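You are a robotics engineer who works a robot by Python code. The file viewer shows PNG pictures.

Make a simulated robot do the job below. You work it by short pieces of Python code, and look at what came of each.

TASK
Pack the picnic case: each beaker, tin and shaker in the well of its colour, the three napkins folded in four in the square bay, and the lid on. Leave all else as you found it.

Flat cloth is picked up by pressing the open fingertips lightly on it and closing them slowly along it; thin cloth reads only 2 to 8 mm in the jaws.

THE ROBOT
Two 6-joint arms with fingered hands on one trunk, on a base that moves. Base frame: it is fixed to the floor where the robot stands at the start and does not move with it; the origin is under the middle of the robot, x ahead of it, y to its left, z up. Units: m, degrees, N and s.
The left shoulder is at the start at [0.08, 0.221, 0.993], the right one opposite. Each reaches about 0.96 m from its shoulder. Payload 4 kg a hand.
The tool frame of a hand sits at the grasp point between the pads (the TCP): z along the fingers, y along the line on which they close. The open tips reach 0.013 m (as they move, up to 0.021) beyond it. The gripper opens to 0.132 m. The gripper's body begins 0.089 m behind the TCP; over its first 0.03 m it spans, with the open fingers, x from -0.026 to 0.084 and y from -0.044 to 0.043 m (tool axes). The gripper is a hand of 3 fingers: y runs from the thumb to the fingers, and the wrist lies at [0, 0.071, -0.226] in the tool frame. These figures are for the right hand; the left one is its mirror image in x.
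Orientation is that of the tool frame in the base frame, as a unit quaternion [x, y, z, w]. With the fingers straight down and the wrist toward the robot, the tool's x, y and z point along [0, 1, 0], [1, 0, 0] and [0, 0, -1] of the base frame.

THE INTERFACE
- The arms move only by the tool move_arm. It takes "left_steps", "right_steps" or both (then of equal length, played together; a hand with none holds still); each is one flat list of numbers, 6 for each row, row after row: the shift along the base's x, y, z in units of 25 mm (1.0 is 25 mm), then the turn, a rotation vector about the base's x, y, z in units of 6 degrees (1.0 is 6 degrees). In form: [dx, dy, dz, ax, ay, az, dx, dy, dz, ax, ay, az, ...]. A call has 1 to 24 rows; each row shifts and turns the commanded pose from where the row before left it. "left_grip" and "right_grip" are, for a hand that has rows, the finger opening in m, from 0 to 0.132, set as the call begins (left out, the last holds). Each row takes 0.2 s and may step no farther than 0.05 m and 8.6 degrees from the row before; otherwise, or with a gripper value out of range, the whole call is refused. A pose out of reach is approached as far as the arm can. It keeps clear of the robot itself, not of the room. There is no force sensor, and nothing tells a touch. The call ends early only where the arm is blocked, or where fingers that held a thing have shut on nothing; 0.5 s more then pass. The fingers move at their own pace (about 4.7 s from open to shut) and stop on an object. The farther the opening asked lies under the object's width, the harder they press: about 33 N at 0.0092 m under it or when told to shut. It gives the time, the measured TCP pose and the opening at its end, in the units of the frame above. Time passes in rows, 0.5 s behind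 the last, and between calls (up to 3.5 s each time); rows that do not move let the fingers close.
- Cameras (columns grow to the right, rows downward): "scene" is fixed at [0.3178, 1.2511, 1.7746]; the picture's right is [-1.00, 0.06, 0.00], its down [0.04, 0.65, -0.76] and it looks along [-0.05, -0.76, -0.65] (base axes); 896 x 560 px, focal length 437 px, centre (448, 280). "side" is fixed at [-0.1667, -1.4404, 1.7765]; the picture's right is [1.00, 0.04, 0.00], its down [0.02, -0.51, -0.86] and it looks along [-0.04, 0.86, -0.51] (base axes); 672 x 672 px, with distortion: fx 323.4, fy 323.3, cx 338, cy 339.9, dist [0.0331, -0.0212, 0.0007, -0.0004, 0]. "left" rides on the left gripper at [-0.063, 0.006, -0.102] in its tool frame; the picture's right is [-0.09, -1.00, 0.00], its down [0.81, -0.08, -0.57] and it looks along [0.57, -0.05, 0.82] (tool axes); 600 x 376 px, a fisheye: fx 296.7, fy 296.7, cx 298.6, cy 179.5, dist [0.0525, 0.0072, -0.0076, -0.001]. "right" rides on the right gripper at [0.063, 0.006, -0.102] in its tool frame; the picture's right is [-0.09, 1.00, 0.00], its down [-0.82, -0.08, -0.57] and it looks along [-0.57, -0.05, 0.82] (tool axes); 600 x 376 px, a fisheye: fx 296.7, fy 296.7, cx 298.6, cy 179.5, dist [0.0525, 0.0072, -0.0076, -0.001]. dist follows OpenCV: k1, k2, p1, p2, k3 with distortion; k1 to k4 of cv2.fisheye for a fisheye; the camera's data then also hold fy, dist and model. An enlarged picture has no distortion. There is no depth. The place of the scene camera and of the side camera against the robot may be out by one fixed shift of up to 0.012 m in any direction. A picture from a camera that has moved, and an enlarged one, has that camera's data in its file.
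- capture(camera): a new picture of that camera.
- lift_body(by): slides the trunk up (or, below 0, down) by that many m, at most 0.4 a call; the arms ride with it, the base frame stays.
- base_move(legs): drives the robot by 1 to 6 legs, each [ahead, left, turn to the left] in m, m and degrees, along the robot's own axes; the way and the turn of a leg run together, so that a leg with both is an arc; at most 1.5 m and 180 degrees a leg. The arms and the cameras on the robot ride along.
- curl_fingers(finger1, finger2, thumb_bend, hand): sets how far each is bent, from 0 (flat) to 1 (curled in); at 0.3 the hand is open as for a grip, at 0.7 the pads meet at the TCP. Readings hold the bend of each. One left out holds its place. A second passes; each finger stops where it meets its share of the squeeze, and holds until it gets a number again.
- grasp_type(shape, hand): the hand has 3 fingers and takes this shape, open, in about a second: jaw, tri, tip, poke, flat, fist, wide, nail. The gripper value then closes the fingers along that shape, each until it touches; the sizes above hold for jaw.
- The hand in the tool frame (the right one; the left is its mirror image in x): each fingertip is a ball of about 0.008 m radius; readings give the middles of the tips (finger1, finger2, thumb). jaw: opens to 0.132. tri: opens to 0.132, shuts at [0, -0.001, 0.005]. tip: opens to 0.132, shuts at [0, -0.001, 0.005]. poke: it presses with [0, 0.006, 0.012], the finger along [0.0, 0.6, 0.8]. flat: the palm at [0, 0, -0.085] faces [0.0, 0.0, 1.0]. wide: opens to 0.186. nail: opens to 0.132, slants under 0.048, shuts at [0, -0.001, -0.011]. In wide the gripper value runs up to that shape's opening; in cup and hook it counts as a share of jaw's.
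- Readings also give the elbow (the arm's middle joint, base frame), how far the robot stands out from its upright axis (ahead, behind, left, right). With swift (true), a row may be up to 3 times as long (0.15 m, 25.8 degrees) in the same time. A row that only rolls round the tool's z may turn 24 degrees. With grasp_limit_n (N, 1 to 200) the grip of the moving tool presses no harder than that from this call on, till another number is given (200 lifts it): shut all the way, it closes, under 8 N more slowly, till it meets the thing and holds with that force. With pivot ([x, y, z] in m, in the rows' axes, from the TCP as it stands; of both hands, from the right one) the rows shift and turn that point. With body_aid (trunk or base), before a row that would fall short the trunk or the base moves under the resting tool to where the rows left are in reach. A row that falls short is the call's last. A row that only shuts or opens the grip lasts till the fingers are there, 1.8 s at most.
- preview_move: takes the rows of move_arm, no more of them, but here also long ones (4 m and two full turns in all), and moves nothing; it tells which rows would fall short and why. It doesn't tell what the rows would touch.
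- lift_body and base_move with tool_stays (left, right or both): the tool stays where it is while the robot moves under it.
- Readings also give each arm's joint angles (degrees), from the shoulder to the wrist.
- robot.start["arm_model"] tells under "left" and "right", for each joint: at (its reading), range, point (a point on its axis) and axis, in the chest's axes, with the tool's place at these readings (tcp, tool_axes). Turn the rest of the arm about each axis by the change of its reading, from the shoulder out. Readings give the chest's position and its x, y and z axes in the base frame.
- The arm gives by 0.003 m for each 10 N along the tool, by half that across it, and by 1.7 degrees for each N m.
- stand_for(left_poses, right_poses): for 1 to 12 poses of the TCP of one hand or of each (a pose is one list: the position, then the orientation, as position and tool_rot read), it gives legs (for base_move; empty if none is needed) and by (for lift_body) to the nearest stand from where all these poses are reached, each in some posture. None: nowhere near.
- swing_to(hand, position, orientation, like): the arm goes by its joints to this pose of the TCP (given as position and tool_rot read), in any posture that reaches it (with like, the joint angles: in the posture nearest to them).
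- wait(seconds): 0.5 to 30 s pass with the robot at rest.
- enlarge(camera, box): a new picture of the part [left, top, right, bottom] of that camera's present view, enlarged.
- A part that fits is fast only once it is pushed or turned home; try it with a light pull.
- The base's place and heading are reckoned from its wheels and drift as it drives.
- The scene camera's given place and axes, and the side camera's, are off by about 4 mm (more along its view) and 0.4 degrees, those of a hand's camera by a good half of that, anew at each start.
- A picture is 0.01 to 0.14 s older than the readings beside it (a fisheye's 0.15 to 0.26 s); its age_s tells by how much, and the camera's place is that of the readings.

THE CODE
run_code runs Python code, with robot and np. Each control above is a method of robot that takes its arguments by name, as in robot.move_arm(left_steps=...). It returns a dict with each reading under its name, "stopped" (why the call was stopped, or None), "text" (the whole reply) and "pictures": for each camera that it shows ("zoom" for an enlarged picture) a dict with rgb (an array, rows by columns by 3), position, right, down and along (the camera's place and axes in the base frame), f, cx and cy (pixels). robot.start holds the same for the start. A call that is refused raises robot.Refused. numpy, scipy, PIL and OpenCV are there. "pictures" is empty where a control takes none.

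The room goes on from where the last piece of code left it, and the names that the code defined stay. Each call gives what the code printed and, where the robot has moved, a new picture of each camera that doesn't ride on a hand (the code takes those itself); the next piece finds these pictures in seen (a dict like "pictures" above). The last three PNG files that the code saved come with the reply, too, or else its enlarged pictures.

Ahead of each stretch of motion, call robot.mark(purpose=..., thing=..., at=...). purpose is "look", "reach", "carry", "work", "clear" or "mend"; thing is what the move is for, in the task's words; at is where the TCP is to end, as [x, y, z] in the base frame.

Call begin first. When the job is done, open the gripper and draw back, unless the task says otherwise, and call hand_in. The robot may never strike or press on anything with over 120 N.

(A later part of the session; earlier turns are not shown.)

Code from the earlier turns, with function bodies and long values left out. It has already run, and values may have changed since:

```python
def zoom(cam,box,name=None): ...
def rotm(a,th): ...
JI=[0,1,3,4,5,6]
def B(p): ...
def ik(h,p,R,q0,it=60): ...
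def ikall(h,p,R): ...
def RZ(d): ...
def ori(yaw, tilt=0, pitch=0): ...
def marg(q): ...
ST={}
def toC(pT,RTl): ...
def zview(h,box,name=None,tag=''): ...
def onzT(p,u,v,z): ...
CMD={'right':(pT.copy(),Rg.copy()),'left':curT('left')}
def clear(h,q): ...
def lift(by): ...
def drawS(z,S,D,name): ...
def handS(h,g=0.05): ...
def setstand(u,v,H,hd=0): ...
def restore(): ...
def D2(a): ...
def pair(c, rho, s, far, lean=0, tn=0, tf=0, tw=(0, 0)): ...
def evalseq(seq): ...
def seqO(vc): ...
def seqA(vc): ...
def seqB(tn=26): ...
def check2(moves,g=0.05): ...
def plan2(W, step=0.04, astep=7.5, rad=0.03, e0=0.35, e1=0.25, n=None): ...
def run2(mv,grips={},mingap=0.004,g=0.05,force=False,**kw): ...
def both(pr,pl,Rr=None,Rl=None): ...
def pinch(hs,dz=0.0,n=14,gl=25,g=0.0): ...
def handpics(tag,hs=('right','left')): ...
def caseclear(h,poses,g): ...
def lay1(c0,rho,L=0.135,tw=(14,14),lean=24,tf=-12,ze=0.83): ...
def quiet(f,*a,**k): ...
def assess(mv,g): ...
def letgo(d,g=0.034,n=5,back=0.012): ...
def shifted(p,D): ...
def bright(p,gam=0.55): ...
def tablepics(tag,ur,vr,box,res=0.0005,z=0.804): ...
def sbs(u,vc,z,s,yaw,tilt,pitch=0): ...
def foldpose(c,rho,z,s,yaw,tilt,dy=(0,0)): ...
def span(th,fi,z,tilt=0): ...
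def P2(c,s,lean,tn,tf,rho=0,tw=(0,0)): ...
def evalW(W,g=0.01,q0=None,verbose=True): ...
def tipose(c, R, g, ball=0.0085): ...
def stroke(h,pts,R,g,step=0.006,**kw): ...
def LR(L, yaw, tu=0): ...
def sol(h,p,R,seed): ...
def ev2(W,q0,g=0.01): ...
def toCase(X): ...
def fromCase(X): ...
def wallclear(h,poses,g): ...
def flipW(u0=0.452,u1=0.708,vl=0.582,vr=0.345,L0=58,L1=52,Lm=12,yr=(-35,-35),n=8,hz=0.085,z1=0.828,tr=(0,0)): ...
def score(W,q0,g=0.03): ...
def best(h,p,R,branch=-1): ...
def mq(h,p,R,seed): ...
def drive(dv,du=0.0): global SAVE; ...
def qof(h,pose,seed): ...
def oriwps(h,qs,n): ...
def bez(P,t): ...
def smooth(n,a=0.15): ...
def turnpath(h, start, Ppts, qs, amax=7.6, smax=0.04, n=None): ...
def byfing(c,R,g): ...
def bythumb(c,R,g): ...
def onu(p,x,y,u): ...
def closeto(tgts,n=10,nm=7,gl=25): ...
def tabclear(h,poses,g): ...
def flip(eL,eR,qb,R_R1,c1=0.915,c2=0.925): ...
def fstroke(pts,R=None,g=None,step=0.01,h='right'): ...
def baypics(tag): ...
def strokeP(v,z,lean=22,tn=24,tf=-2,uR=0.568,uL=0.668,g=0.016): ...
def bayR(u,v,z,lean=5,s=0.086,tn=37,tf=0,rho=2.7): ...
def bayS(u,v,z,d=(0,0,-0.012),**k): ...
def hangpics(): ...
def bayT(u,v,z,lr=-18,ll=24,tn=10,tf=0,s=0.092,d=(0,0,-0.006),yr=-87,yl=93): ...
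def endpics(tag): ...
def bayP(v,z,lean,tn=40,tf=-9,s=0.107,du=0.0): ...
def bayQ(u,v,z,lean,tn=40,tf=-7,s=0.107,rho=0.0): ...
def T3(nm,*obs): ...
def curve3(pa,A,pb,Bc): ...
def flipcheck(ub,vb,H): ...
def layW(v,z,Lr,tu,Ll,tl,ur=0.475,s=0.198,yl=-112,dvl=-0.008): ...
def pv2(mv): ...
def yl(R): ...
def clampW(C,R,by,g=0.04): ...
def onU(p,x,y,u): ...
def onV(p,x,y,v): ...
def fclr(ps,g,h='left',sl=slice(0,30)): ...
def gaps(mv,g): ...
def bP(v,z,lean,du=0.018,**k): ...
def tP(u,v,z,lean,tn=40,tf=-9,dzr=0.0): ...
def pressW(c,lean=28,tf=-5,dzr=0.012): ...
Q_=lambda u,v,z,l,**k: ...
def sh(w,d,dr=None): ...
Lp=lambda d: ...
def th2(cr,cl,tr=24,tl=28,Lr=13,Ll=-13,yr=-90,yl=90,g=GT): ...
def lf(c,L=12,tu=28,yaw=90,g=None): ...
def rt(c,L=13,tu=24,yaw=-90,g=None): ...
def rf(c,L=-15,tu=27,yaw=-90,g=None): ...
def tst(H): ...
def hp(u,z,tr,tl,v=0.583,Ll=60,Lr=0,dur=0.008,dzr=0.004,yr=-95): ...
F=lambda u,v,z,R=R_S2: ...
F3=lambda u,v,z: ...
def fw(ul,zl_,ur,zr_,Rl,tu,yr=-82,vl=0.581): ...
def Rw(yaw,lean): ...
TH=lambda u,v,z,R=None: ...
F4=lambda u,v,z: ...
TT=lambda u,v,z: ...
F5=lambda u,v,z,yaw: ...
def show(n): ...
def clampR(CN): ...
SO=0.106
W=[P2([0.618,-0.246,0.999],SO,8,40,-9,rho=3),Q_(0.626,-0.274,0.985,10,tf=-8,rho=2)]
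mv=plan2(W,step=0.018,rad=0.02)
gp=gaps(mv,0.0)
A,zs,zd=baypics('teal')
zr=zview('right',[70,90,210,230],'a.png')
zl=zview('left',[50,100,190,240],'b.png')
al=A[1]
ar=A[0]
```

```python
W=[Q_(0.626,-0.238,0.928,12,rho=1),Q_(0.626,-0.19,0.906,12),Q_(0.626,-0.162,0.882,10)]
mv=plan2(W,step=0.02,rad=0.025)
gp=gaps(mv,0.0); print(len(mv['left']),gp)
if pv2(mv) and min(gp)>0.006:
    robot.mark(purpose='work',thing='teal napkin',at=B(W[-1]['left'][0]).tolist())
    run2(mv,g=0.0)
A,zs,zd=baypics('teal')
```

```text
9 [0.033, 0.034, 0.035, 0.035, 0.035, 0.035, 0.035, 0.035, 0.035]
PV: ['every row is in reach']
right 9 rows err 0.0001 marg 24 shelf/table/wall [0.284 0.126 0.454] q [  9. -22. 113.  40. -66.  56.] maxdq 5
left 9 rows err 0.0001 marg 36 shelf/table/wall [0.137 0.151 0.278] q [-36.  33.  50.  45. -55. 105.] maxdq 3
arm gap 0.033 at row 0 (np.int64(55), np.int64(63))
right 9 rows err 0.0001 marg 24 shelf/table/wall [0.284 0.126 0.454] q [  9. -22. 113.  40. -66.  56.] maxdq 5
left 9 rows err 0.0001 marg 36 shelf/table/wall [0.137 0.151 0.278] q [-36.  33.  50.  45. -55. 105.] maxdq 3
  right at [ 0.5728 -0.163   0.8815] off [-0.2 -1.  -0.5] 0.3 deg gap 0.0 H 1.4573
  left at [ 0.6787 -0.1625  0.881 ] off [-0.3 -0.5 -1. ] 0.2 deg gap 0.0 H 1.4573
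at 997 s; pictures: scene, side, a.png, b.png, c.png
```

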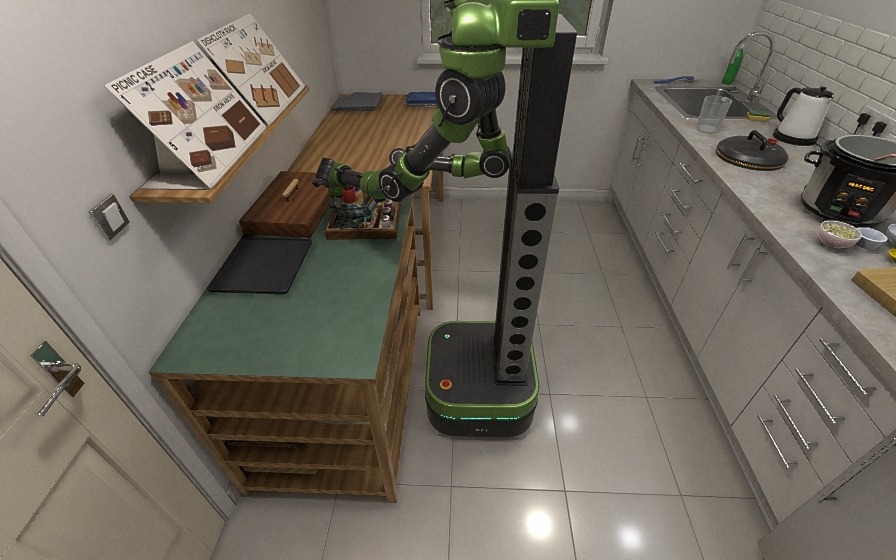

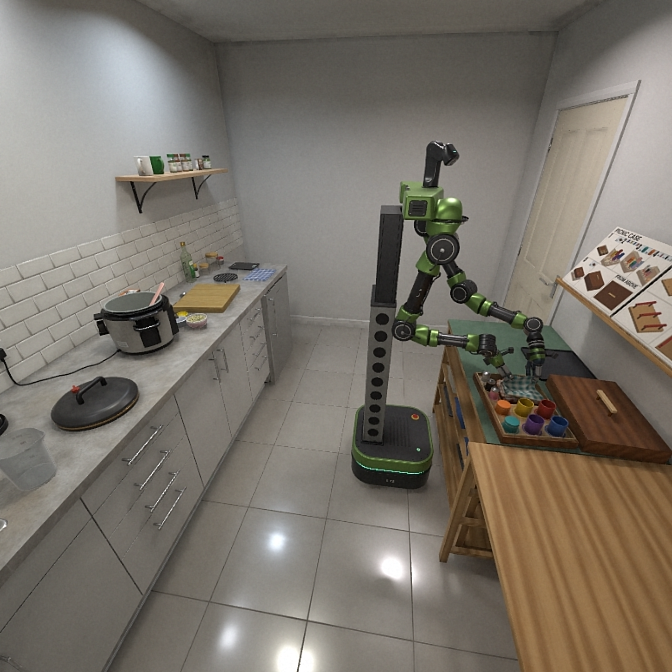

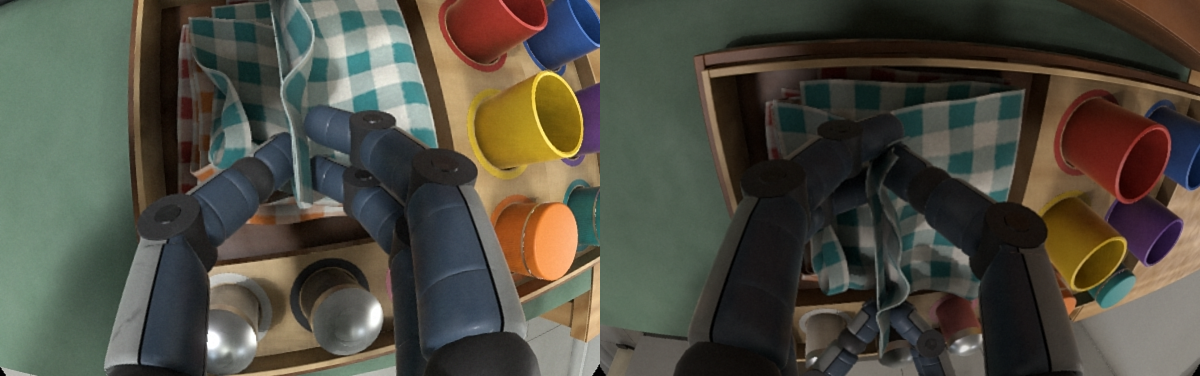

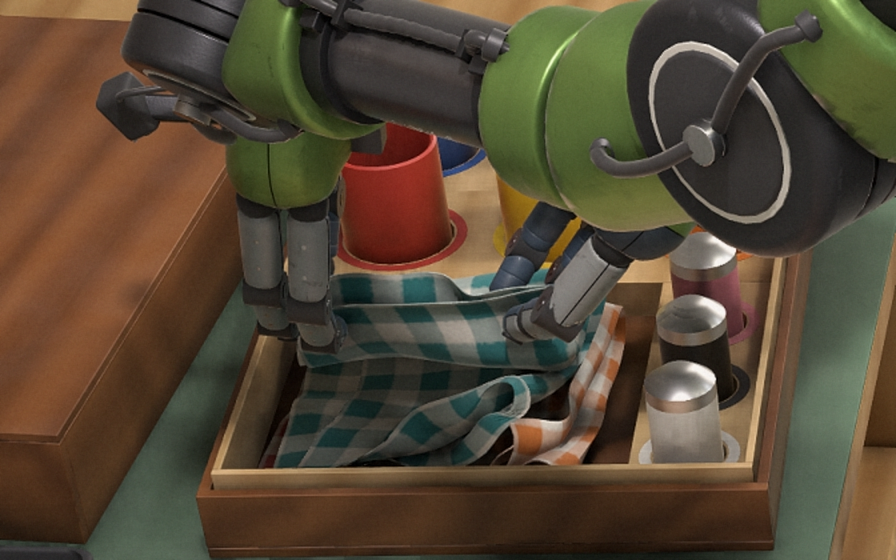

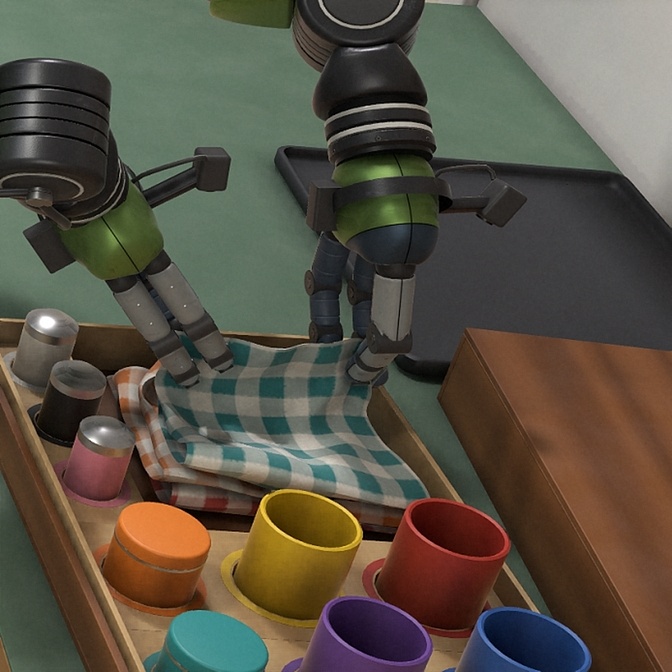

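```python
zr=zview('right',[160,50,320,210],'a.png'); zl=zview('left',[180,190,320,330],'b.png'); zl2=zview('left',[150,50,450,250],'c.png')
ar,al=A
print('fold far',onzT(al,424,90,0.83),'fold near',onzT(ar,436,150,0.84))
```

```text
fold far [ 0.7063 -0.249   0.83  ] fold near [ 0.5833 -0.2539  0.84  ]
at 997 s; pictures: a.png, b.png, c.png
```

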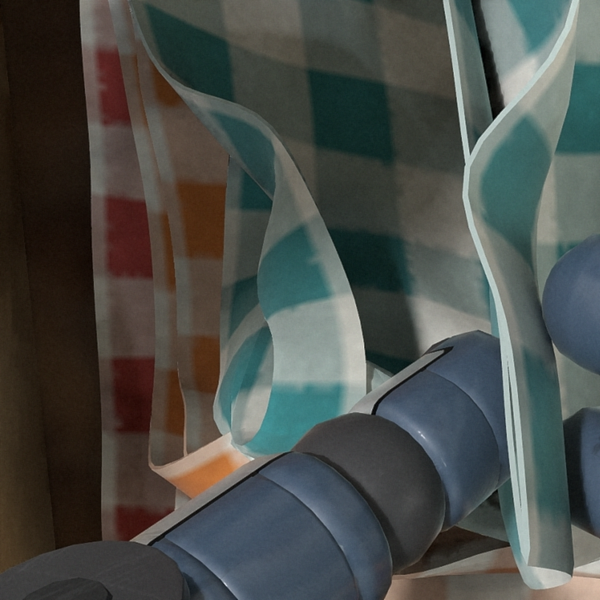

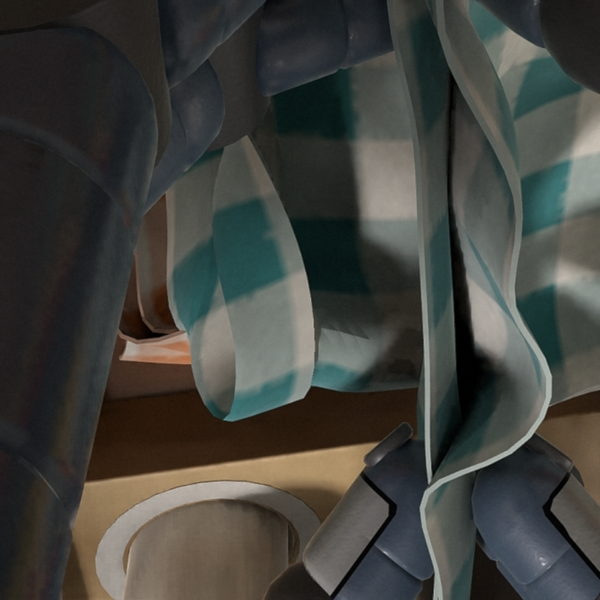

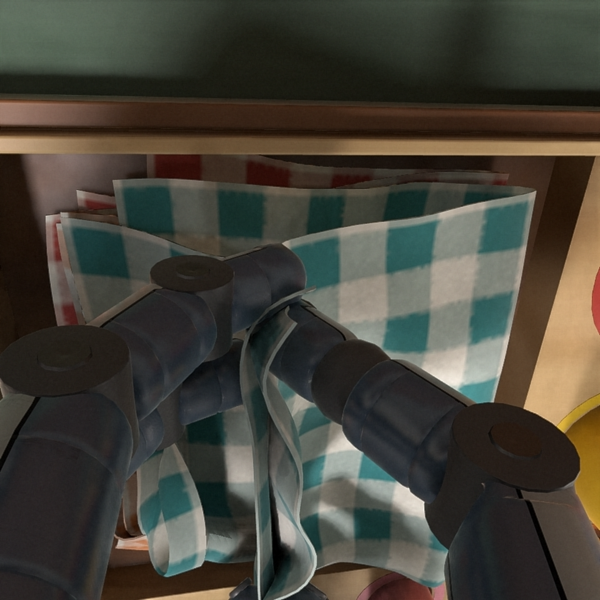

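```python
def QQ(u,v,z,l,dzr=0.0,dvr=0.0,**k):
    w=Q_(u,v,z,l,**k); w['right']=(w['right'][0]+[0,dvr,dzr],w['right'][1]); return w
W=[QQ(0.627,-0.159,0.866,9,dzr=0.001),QQ(0.628,-0.145,0.859,8,dzr=0.005,tf=-6)]
mv=plan2(W,step=0.012,rad=0.008)
gp=gaps(mv,0.0); print(len(mv['left']),gp)
if pv2(mv) and min(gp)>0.006:
    robot.mark(purpose='work',thing='teal napkin',at=B(W[-1]['left'][0]).tolist())
    run2(mv,g=0.0)
A,zs,zd=baypics('teal')
```

```text
5 [0.035, 0.035, 0.036, 0.037, 0.037]
PV: ['every row is in reach']
right 5 rows err 0.0001 marg 35 shelf/table/wall [0.312 0.108 0.452] q [  7. -21. 109.  42. -62.  56.] maxdq 1
left 5 rows err 0.0000 marg 43 shelf/table/wall [0.156 0.129 0.274] q [-35.  35.  45.  46. -54. 102.] maxdq 2
arm gap 0.035 at row 0 (np.int64(55), np.int64(63))
right 5 rows err 0.0001 marg 35 shelf/table/wall [0.312 0.108 0.452] q [  7. -21. 109.  42. -62.  56.] maxdq 1
left 5 rows err 0.0000 marg 43 shelf/table/wall [0.156 0.129 0.274] q [-35.  35.  45.  46. -54. 102.] maxdq 2
  right at [ 0.575  -0.1457  0.8635] off [-0.  -0.7 -0.5] 0.3 deg gap 0.0 H 1.4573
  left at [ 0.6808 -0.1455  0.8587] off [-0.2 -0.5 -0.3] 0.4 deg gap 0.0 H 1.4573
at 999 s; pictures: scene, side, a.png, b.png, c.png
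```

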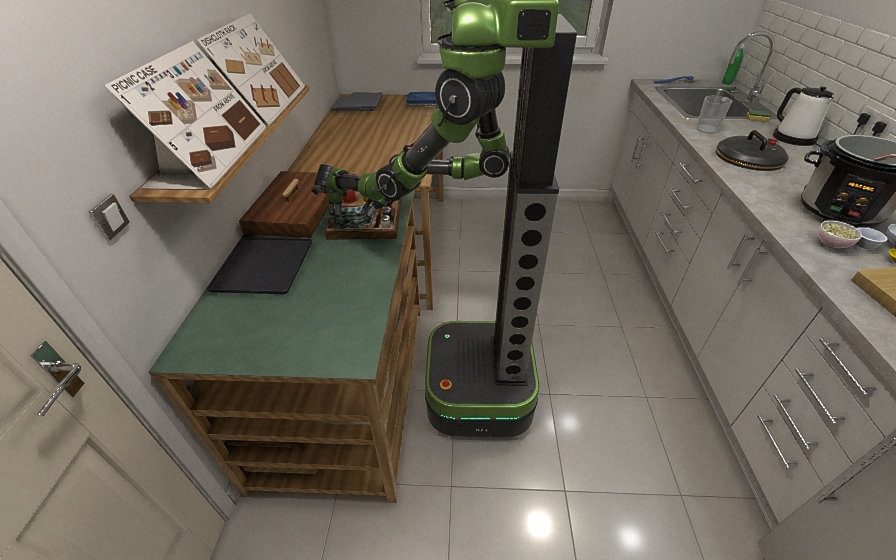

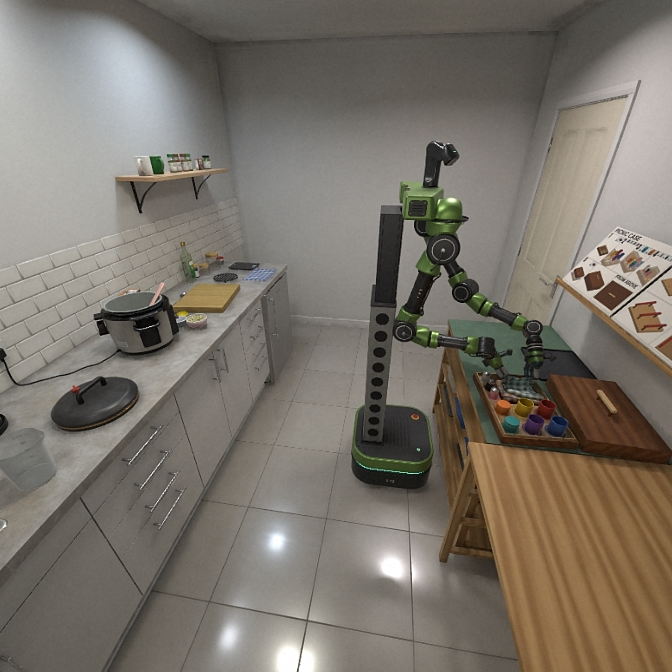

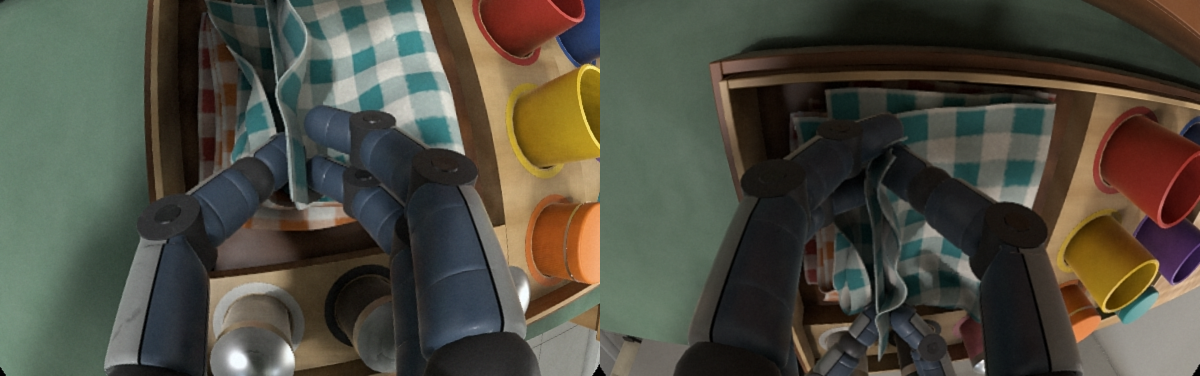

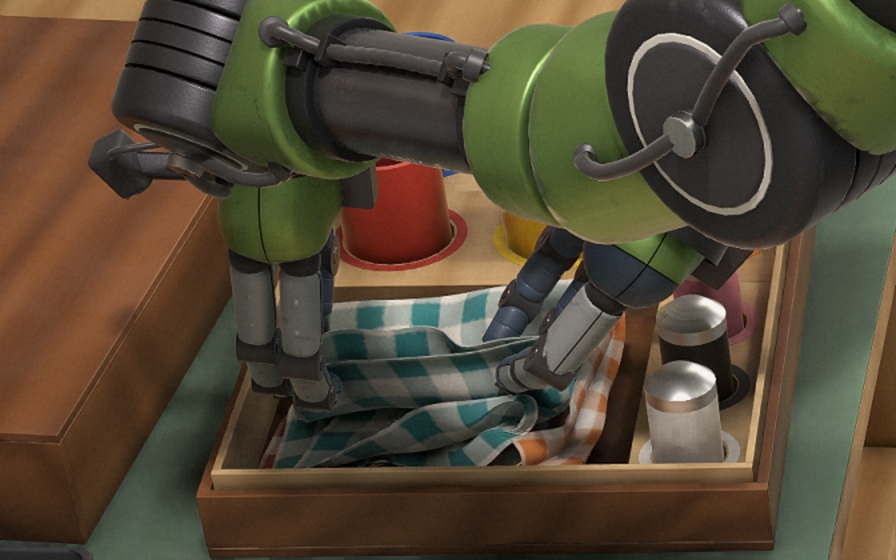

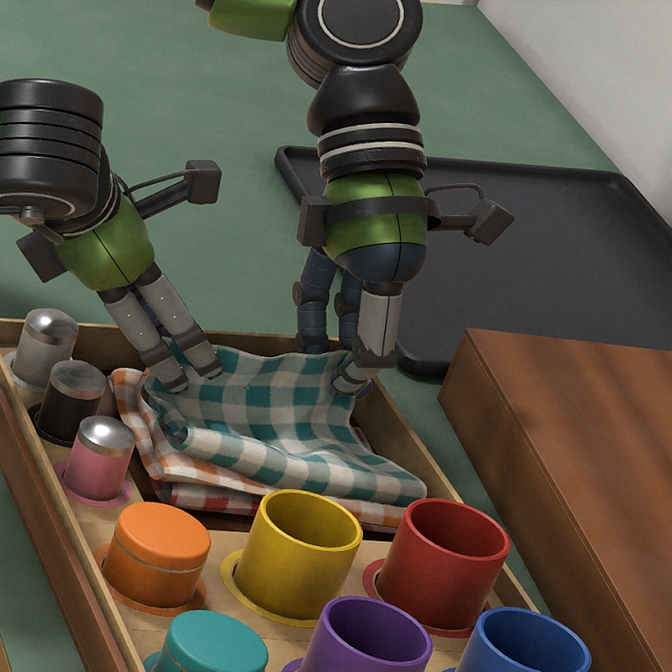

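```python
pr,Rr=CMD['right']; pl,Rl=CMD['left']
N=6
mv={'right':[(pr+np.array([0,0.014,-0.003])*min(1,(i+1)/5),Rr) for i in range(N)],'left':[(pl+np.array([0,0.003,0])*min(1,(i+1)/5),Rl) for i in range(N)]}
robot.mark(purpose='clear',thing='teal napkin',at=B(mv['left'][-1][0]).tolist())
run2(mv,{'right':0.028,'left':0.024},g=0.03,force=True)
A,zs,zd=baypics('teal')
```

```text
right 6 rows err 0.0000 marg 38 shelf/table/wall [0.317 0.105 0.452] q [  3. -21. 109.  41. -59.  59.] maxdq 1
left 6 rows err 0.0000 marg 43 shelf/table/wall [0.156 0.129 0.274] q [-35.  34.  46.  46. -55. 102.] maxdq 0
arm gap 0.037 at row 4 (np.int64(57), np.int64(63))
right 6 rows err 0.0000 marg 38 shelf/table/wall [0.317 0.105 0.452] q [  3. -21. 109.  41. -59.  59.] maxdq 1
left 6 rows err 0.0000 marg 43 shelf/table/wall [0.156 0.129 0.274] q [-35.  34.  46.  46. -55. 102.] maxdq 0
  right at [ 0.5746 -0.132   0.8604] off [-0.4 -1.  -0.6] 0.3 deg gap 0.0288 H 1.4573
  left at [ 0.6806 -0.1425  0.8588] off [-0.4 -0.5 -0.2] 0.4 deg gap 0.0253 H 1.4573
at 1000 s; pictures: scene, side, a.png, b.png, c.png
```

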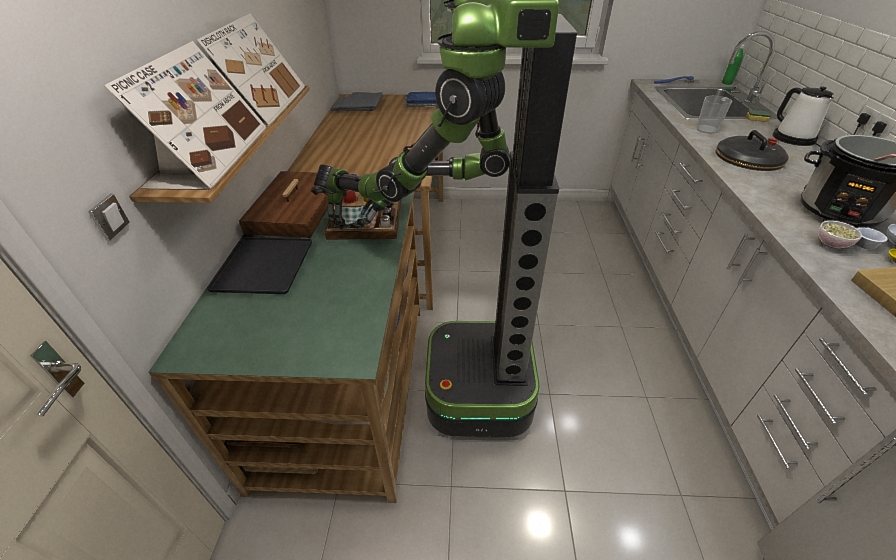

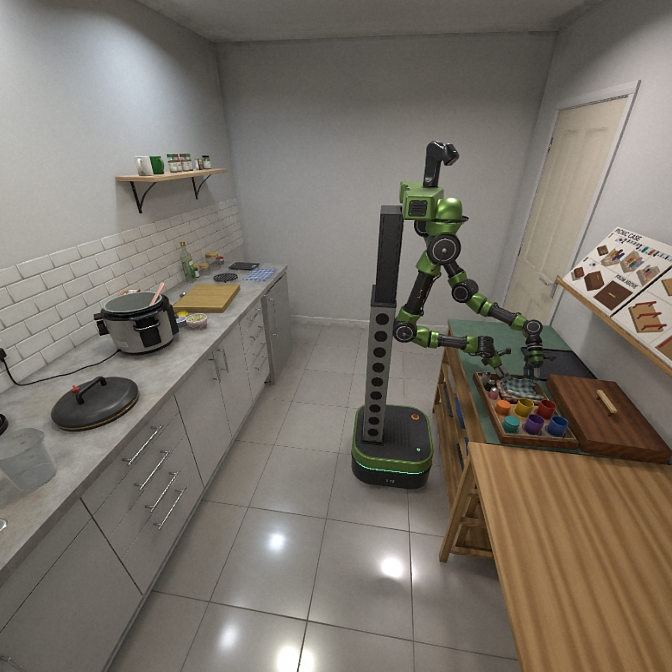

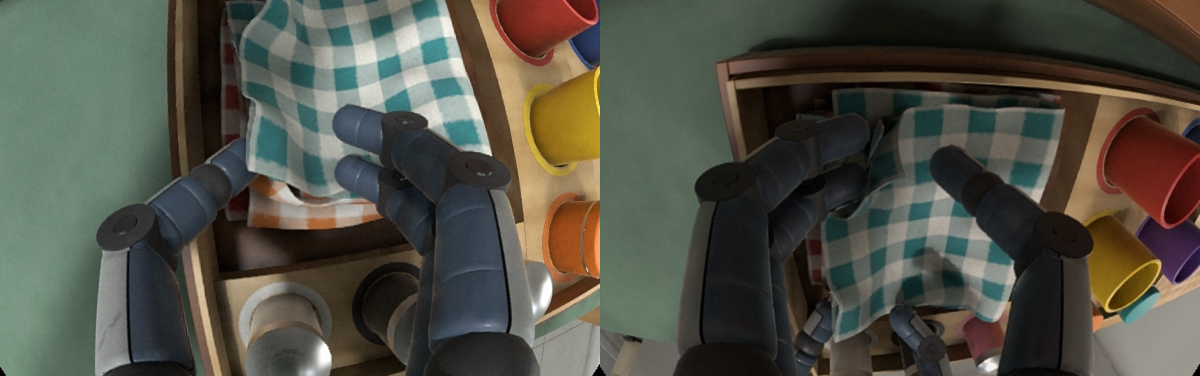

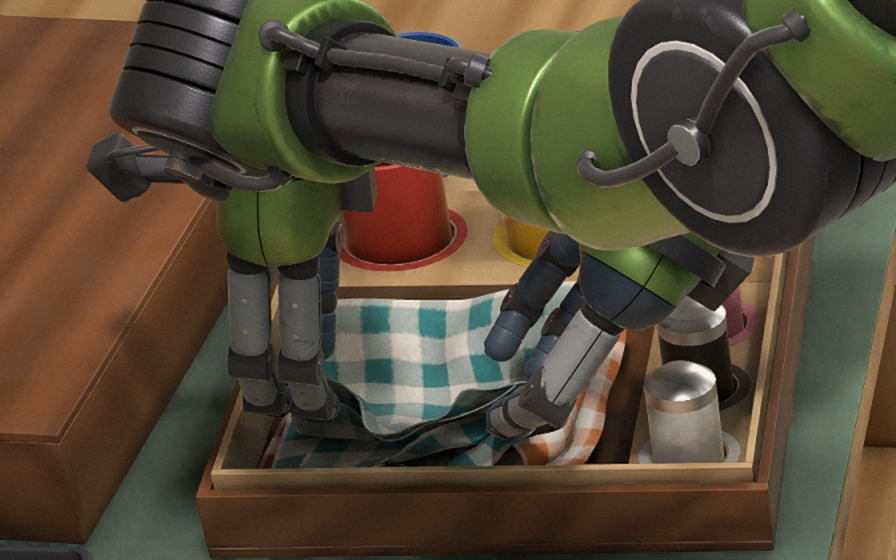

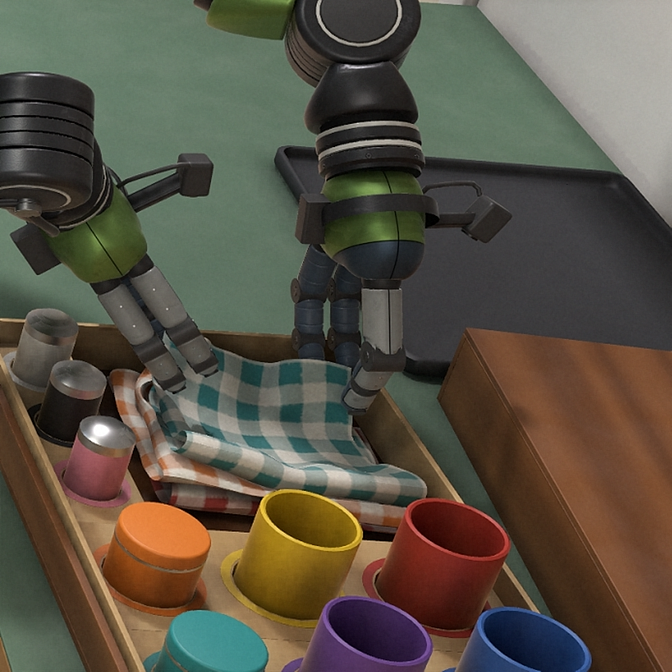

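```python
pr,Rr=CMD['right']; pl,Rl=CMD['left']
dz=[0.001,0.003,0.007,0.014,0.024,0.036,0.044,0.048]; dv=[0.003,0.006,0.009,0.012,0.014,0.015,0.015,0.015]
mv={'right':[(pr+np.array([0,0.8*b,a]),Rr) for a,b in zip(dz,dv)],'left':[(pl+np.array([0,b,a]),Rl) for a,b in zip(dz,dv)]}
robot.mark(purpose='clear',thing='teal napkin',at=B(mv['left'][-1][0]).tolist())
run2(mv,{'right':0.05,'left':0.05},g=0.05,force=True)
A,zs,zd=baypics('teal')
```

```text
right 8 rows err 0.0001 marg 30 shelf/table/wall [0.295 0.106 0.452] q [  0. -22. 117.  37. -64.  67.] maxdq 2
left 8 rows err 0.0001 marg 45 shelf/table/wall [0.136 0.13  0.274] q [-33.  30.  60.  41. -63. 110.] maxdq 3
arm gap 0.037 at row 1 (np.int64(57), np.int64(63))
right 8 rows err 0.0001 marg 30 shelf/table/wall [0.295 0.106 0.452] q [  0. -22. 117.  37. -64.  67.] maxdq 2
left 8 rows err 0.0001 marg 45 shelf/table/wall [0.136 0.13  0.274] q [-33.  30.  60.  41. -63. 110.] maxdq 3
  right at [ 0.5754 -0.1194  0.9087] off [ 0.4 -0.4 -0.3] 0.2 deg gap 0.0502 H 1.4573
  left at [ 0.6808 -0.1268  0.9059] off [-0.2  0.2 -1.1] 0.4 deg gap 0.0488 H 1.4573
at 1002 s; pictures: scene, side, a.png, b.png, c.png
```

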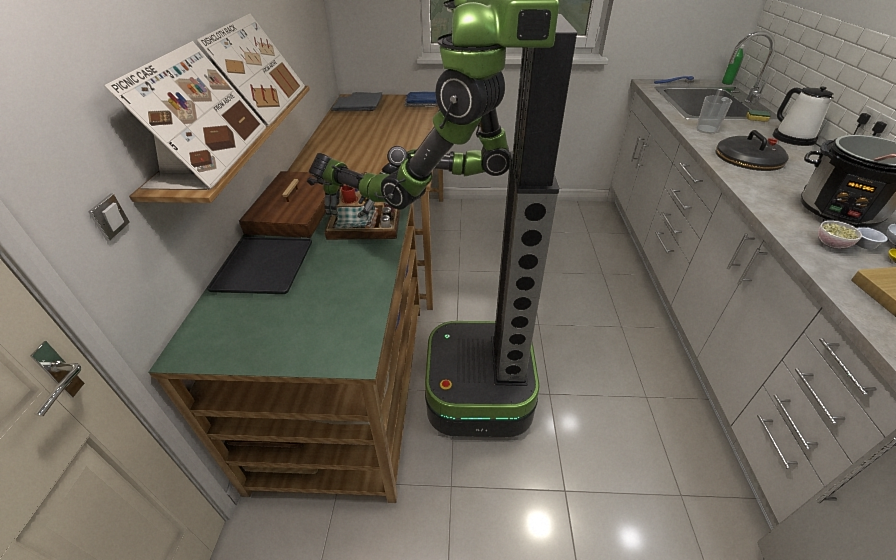

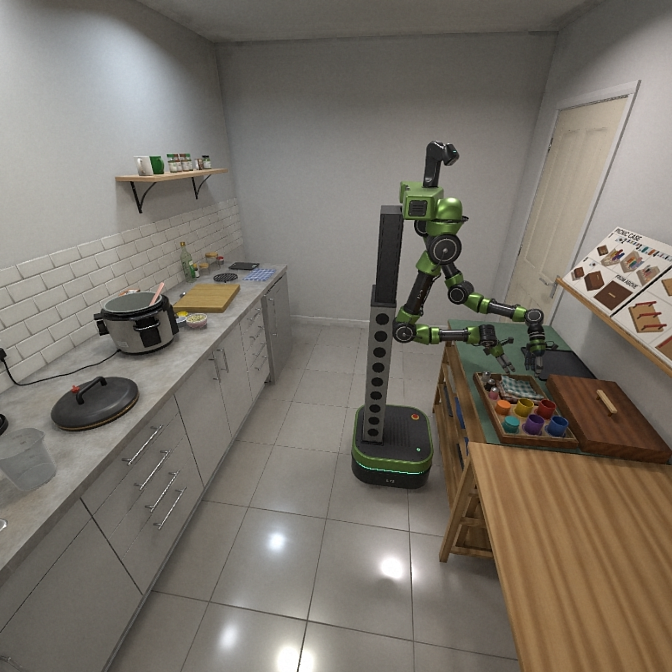

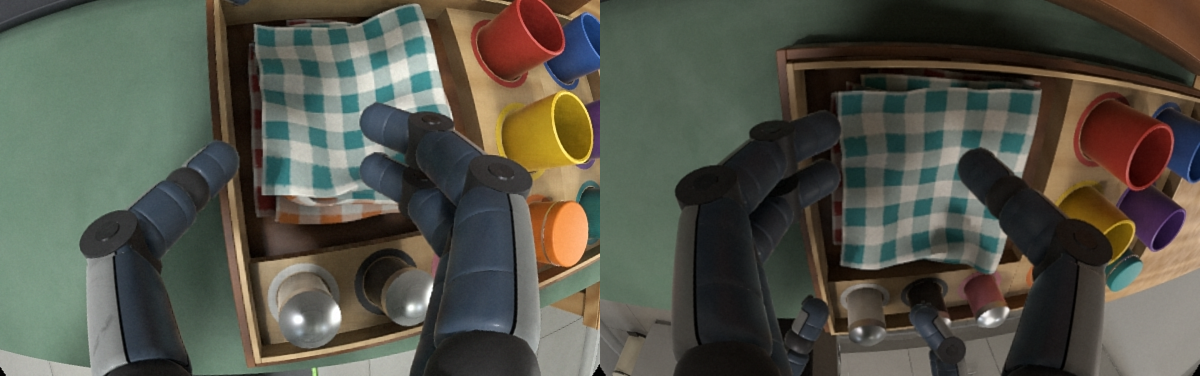

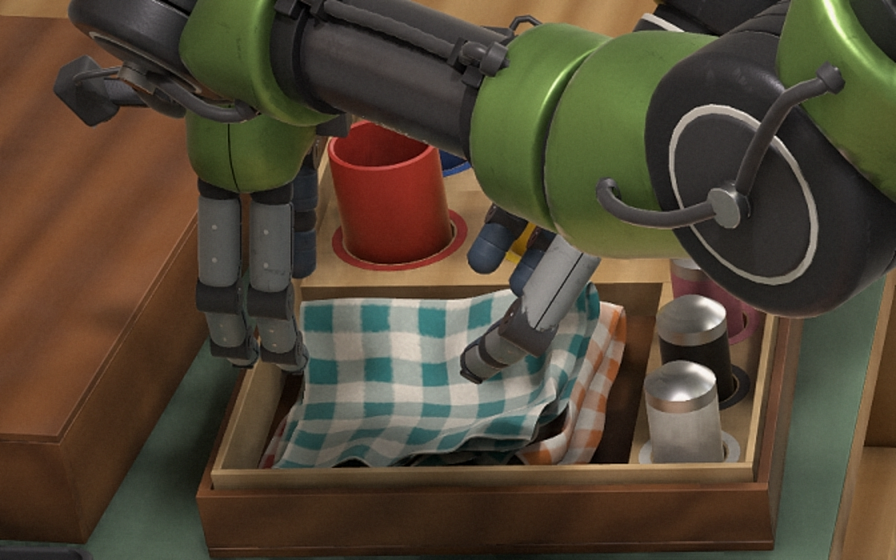

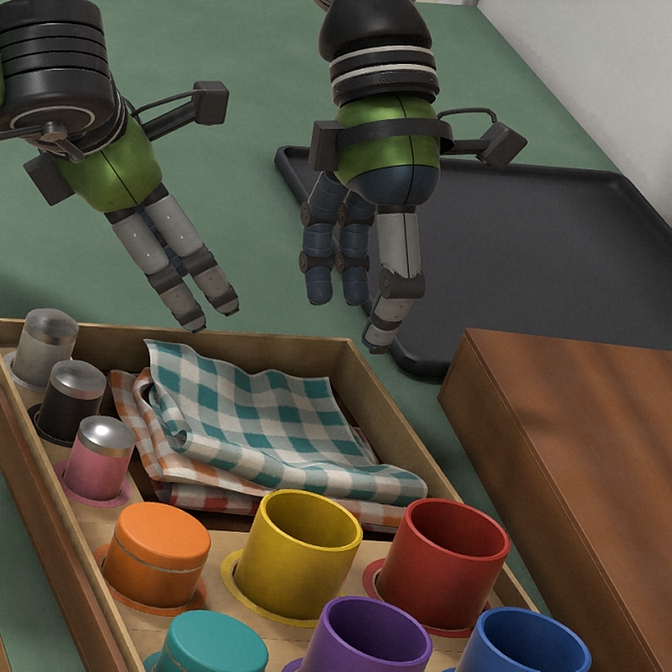

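```python
ar,al=A
zr=zview('right',[225,0,465,240],'a.png'); zl=zview('left',[205,55,445,295],'b.png'); zs=zoom('scene',[330,195,390,235],'c.png')
```

```text
at 1002 s; pictures: a.png, b.png, c.png
```

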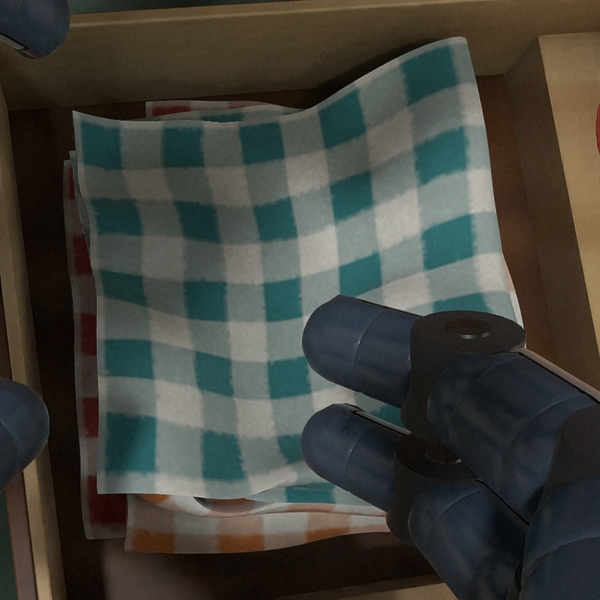

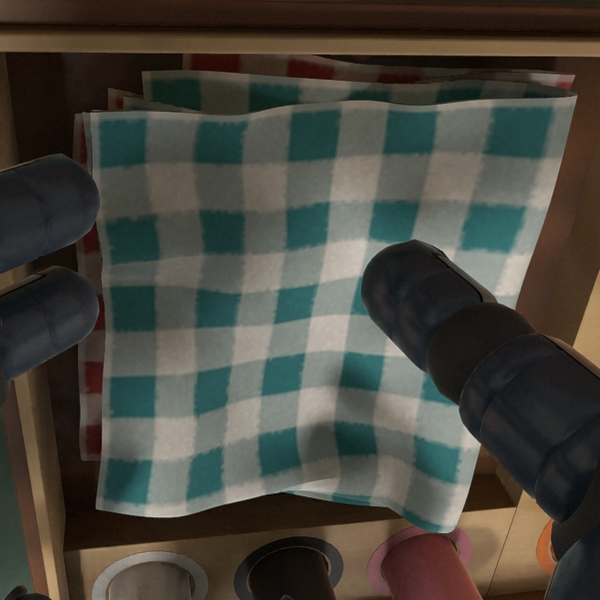

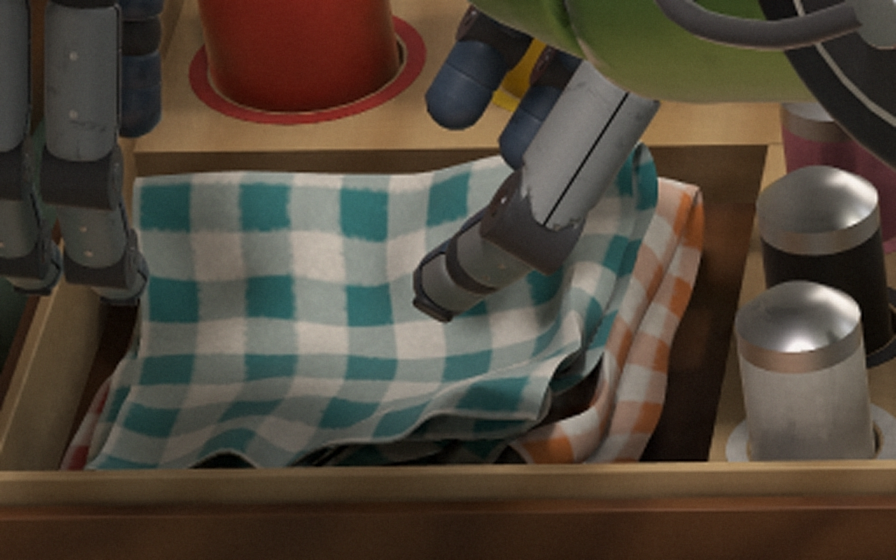

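```python
T3('top far corner',(zr,73,111),(zl,91,113))
T3('head fold corner',(zr,97,492),(zl,96,510))
T3('2nd fold far',(zr,463,38),(zl,576,95))
T3('2nd fold near',(zl,452,532),(zs,645,145))
print('T tail',onzT(zl,142,71,0.817),'red',onzT(zl,183,54,0.808))
T3('red far',(zr,146,102),(zl,183,54))
```

```text
top far corner [ 0.6923 -0.0999  0.8345] [0.0006, 0.0006]
head fold corner [ 0.566  -0.1014  0.8511] [0.0009, 0.0009]
2nd fold far [ 0.7081 -0.2289  0.8461] [0.0001, 0.0001]
2nd fold near [ 0.5446 -0.2382  0.8507] [0.0012, 0.0012]
T tail [ 0.7008 -0.1141  0.817 ] red [ 0.7049 -0.1262  0.808 ]
red far [ 0.7064 -0.125   0.8187] [0.0001, 0.0001]
at 1002 s; pictures: none, as the robot has not moved
```

```python
zs=zoom('scene',[235,160,345,245],'a.png'); zd=zoom('side',[540,360,672,470],'b.png'); zc=zoom('scene',[100,35,270,195],'c.png')
```

```text
at 1002 s; pictures: a.png, b.png, c.png
```

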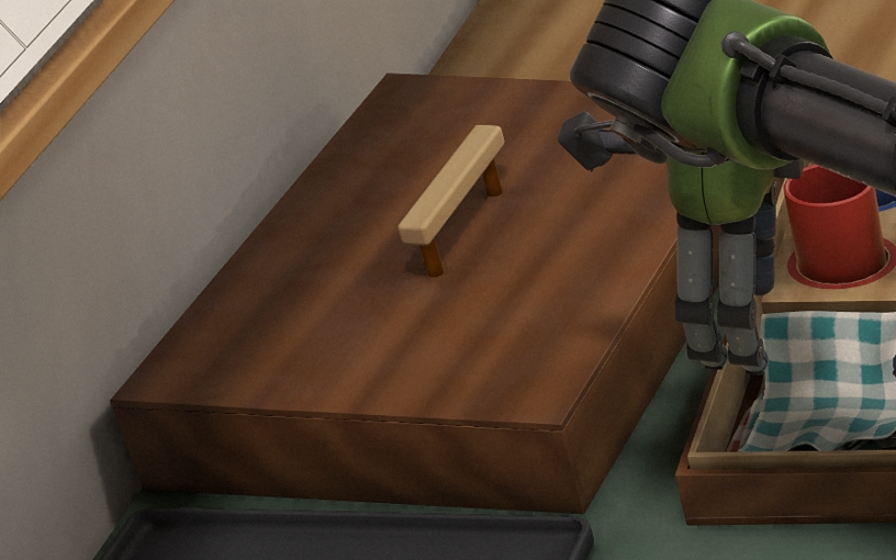

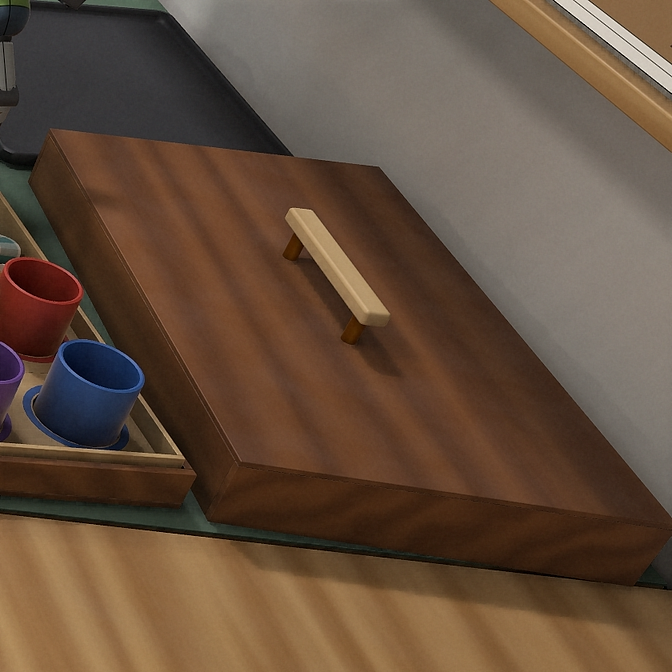

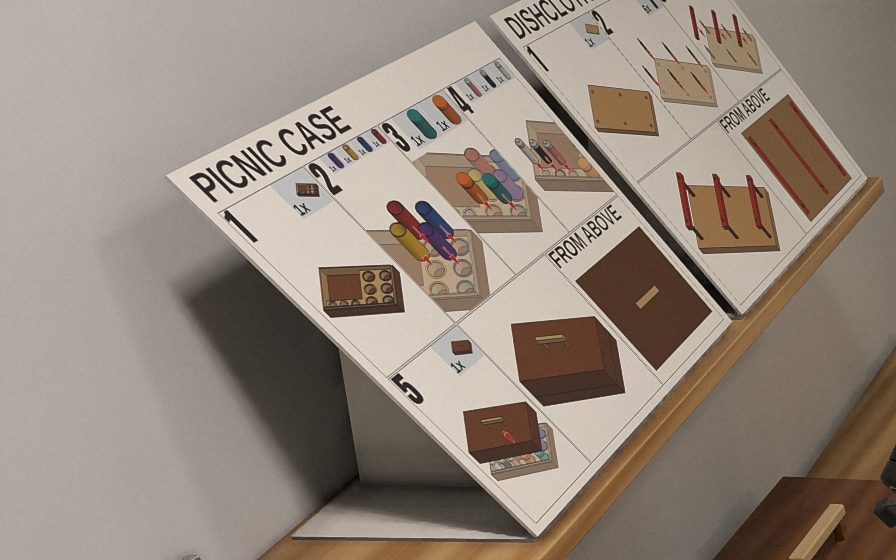

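```python
def RH(a,yaw,th,ph=0):
    # a: lid's turn; yaw 0/180; th: wrist toward robot; ph: wrist to the left
    return RZ(a)@rotm([0,1,0],-np.radians(th))@rotm([1,0,0],-np.radians(ph))@ori(yaw)
print(RH(0,180,20).round(2), RZ(10).round(2))
def lidposes(yaw,th,ph):
    return [(np.array([0.893,-0.294,0.896]),RH(-4,yaw,th,ph)),(np.array([0.890,-0.294,0.948]),RH(-4,yaw,th,ph)),(np.array([0.858,-0.294,0.992]),RH(-4,yaw,th,ph)),(np.array([0.74,-0.288,0.995]),RH(0,yaw,th,ph)),(np.array([0.59,-0.28,0.995]),RH(3,yaw,th,ph)),(np.array([0.59,-0.28,0.92]),RH(3,yaw,th,ph))]
import time; t0=time.time()
for h in ('right','left'):
  for yaw,th,ph in ((180,12,0),(180,16,0),(180,20,0),(180,25,0),(0,45,0),(0,52,0)):
    P=lidposes(yaw,th,ph)
    sols=ikall(h,*toC(*P[0]))
    out=[]
    for q in sols:
        ms=[];cs=[];E=0;q0=q.copy()
        for p in P:
            q,e=ik(h,*toC(*p),q,100); ms.append(marg(q)); cs.append(clear(h,q)[0]); E=max(E,e)
        out.append('q%s m%d c%.3f e%.3f'%(q0[JI].round().astype(int).tolist(),min(ms),min(cs),E))
    print(h,yaw,th,ph,out)
print(time.time()-t0)
```

```text
[[-0.   -0.94  0.34]
 [-1.    0.    0.  ]
 [-0.   -0.34 -0.94]] [[ 0.98 -0.17  0.  ]
 [ 0.17  0.98  0.  ]
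 [ 0.    0.    1.  ]]
right 180 12 0 ['q[13, 39, 43, 11, -31, 166] m1 c0.013 e0.000']
right 180 16 0 ['q[13, 35, 47, 13, -28, 164] m2 c0.028 e0.000']
right 180 20 0 ['q[13, 33, 50, 16, -24, 162] m3 c0.034 e0.000']
right 180 25 0 ['q[14, 30, 53, -159, 19, -23] m0 c0.039 e0.025', 'q[14, 30, 53, 21, -19, 157] m4 c0.041 e0.000']
right 0 45 0 ['q[13, 40, 41, 1, -76, -7] m2 c0.006 e0.000']
right 0 52 0 ['q[13, 35, 48, 2, -71, -8] m11 c0.034 e0.000']
left 180 12 0 []
left 180 16 0 []
left 180 20 0 []
left 180 25 0 []
left 0 45 0 []
left 0 52 0 []
4.626538515090942
at 1002 s; pictures: none, as the robot has not moved
```

```python
t0=time.time()
def evalP(h,P,q):
    ms=[];cs=[];E=0;Qs=[]
    for p in P:
        q,e=ik(h,*toC(*p),q,100); ms.append(marg(q)); cs.append(clear(h,q)[0]); E=max(E,e); Qs.append(q)
    return min(ms),min(cs),E,Qs
for h,vs,seed in (('right',(0.046,0.12,0.2),[13,35,0,47,13,-28,164]),('left',(-0.19,-0.12,-0.05),[-25,40,0,40,-20,-30,40])):
  for v in vs:
    for H in (1.30,1.38,1.457):
      for th in (12,18):
        setstand(0.106,v,H,2.0)
        m,c,E,Qs=evalP(h,lidposes(180,th,0),np.array(seed,float))
        print(h,v,H,th,'m%d c%.3f e%.3f'%(m,c,E),Qs[0][JI].round().astype(int).tolist(),Qs[2][JI].round().astype(int).tolist(),Qs[-1][JI].round().astype(int).tolist())
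restore(); print(time.time()-t0)
```

```text
right 0.046 1.3 12 m0 c0.014 e0.008 [13, 38, 71, 7, -57, 172] [14, 38, 87, 6, -74, 172] [24, -2, 134, 20, -83, 162]
right 0.046 1.3 18 m0 c0.031 e0.006 [13, 34, 75, 8, -52, 171] [14, 34, 92, 7, -69, 172] [26, -6, 136, 23, -76, 159]
right 0.046 1.38 12 m0 c0.014 e0.001 [13, 36, 60, 8, -45, 170] [14, 33, 82, 7, -64, 172] [24, -8, 125, 21, -69, 156]
right 0.046 1.38 18 m0 c0.031 e0.000 [13, 32, 65, 10, -40, 169] [14, 29, 86, 8, -58, 171] [26, -12, 126, 26, -62, 152]
right 0.046 1.457 12 m1 c0.013 e0.000 [13, 38, 43, 11, -31, 166] [14, 30, 74, 8, -52, 171] [24, -11, 115, 23, -57, 151]
right 0.046 1.457 18 m2 c0.031 e0.000 [13, 34, 49, 14, -26, 163] [14, 26, 78, 9, -47, 169] [26, -15, 115, 30, -50, 145]
right 0.12 1.3 12 m5 c0.012 e0.000 [20, 41, 65, 13, -56, 164] [21, 41, 82, 12, -73, 167] [36, 3, 128, 28, -86, 153]
right 0.12 1.3 18 m5 c0.031 e0.000 [20, 37, 70, 16, -51, 162] [21, 37, 87, 14, -68, 166] [38, -1, 130, 33, -80, 150]
right 0.12 1.38 12 m7 c0.011 e0.000 [20, 40, 53, 16, -43, 160] [21, 36, 77, 13, -62, 165] [36, -3, 120, 29, -74, 146]
right 0.12 1.38 18 m8 c0.031 e0.000 [20, 36, 59, 19, -39, 157] [21, 32, 81, 15, -57, 163] [38, -6, 121, 35, -68, 142]
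right 0.12 1.457 12 m10 c0.009 e0.000 [20, 45, 32, 24, -27, 150] [21, 34, 68, 15, -52, 161] [36, -6, 110, 32, -62, 139]
right 0.12 1.457 18 m13 c0.031 e0.000 [20, 39, 40, 30, -25, 145] [21, 30, 72, 18, -46, 159] [38, -9, 110, 39, -57, 133]
right 0.2 1.3 12 m12 c0.009 e0.000 [27, 47, 54, 20, -53, 154] [28, 46, 73, 18, -70, 160] [46, 10, 120, 35, -89, 146]
right 0.2 1.3 18 m13 c0.031 e0.000 [27, 43, 60, 24, -49, 152] [29, 42, 78, 21, -66, 158] [48, 7, 121, 40, -83, 143]
right 0.2 1.38 12 m16 c0.008 e0.000 [27, 48, 39, 26, -40, 147] [28, 41, 67, 20, -60, 156] [46, 4, 112, 36, -78, 138]
right 0.2 1.38 18 m18 c0.031 e0.000 [27, 43, 46, 31, -37, 143] [29, 37, 72, 23, -56, 154] [48, 1, 113, 42, -73, 134]
right 0.2 1.457 12 m17 c0.005 e0.030 [27, 52, 19, 31, -25, 138] [28, 40, 58, 23, -50, 151] [46, 1, 102, 38, -67, 130]
right 0.2 1.457 18 m0 c0.045 e0.955 [27, 58, 3, 73, -17, 96] [42, 124, 2, 77, -72, -172] [59, 124, 2, 81, -84, -172]
left -0.19 1.3 12 m0 c-0.012 e0.262 [-31, 69, 14, -32, -38, 172] [-32, 55, 57, -22, -65, 172] [-49, 20, 108, -37, -89, 172]
left -0.19 1.3 18 m0 c-0.004 e0.261 [-31, 58, 35, -33, -42, 172] [-32, 51, 63, -25, -62, 172] [-51, 18, 110, -42, -85, 172]
left -0.19 1.38 12 m0 c-0.016 e0.378 [-33, 64, 19, -35, -32, 172] [-32, 53, 48, -25, -55, 172] [-49, 16, 100, -38, -80, 172]
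left -0.19 1.38 18 m0 c-0.008 e0.332 [-33, 59, 21, -42, -30, 172] [-33, 48, 56, -29, -52, 172] [-51, 14, 101, -44, -76, 172]
left -0.19 1.457 12 m0 c-0.024 e0.335 [-32, 62, 5, -36, -14, 172] [-32, 57, 28, -32, -41, 172] [-49, 15, 89, -40, -71, 172]
left -0.19 1.457 18 m0 c-0.025 e0.389 [-35, 59, 9, -62, -15, 172] [-33, 50, 40, -36, -41, 172] [-52, 14, 90, -47, -68, 172]
left -0.12 1.3 12 m0 c-0.021 e0.279 [-36, 75, 2, -36, -33, 172] [-37, 69, 29, -30, -55, 172] [-54, 28, 96, -40, -88, 172]
left -0.12 1.3 18 m0 c-0.015 e0.352 [-38, 69, 15, -43, -36, 172] [-38, 61, 43, -33, -56, 172] [-56, 26, 97, -46, -85, 172]
left -0.12 1.38 12 m0 c-0.028 e0.325 [-36, 68, 4, -36, -26, 172] [-38, 68, 21, -34, -45, 172] [-54, 26, 87, -41, -80, 172]
left -0.12 1.38 18 m0 c-0.029 e0.378 [-39, 63, 15, -46, -25, 172] [-39, 67, 20, -43, -42, 172] [-57, 24, 88, -47, -77, 172]
left -0.12 1.457 12 m0 c-0.030 e0.383 [-37, 65, 2, -37, -10, 172] [-38, 68, 6, -42, -32, 172] [-55, 26, 74, -44, -71, 172]
left -0.12 1.457 18 m0 c-0.027 e0.590 [-44, 53, 21, -66, -20, 157] [-40, 65, 12, -51, -33, 172] [-57, 25, 75, -50, -69, 172]
left -0.05 1.3 12 m0 c-0.027 e0.331 [-40, 67, 20, -29, -41, 170] [-42, 83, 2, -36, -44, 172] [-59, 38, 79, -43, -86, 172]
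left -0.05 1.3 18 m0 c-0.021 e0.825 [-44, 65, 27, -39, -39, 163] [-44, 87, 2, -52, -40, 172] [-67, 124, 2, -85, -85, 172]
left -0.05 1.38 12 m0 c-0.027 e0.365 [-41, 61, 21, -26, -33, 167] [-42, 77, 2, -39, -37, 172] [-59, 37, 68, -44, -78, 172]
left -0.05 1.38 18 m0 c-0.017 e0.434 [-44, 68, 2, -53, -14, 172] [-45, 71, 19, -46, -41, 172] [-61, 36, 69, -51, -76, 172]
left -0.05 1.457 12 m0 c-0.018 e0.430 [-41, 64, 2, -28, -14, 172] [-43, 71, 2, -40, -30, 172] [-60, 41, 49, -48, -67, 172]
left -0.05 1.457 18 m0 c0.003 e0.946 [-50, 55, 18, -84, -20, 157] [-46, 67, 10, -54, -30, 172] [-68, 124, 2, -82, -90, 172]
3.757596015930176
at 1002 s; pictures: none, as the robot has not moved
```

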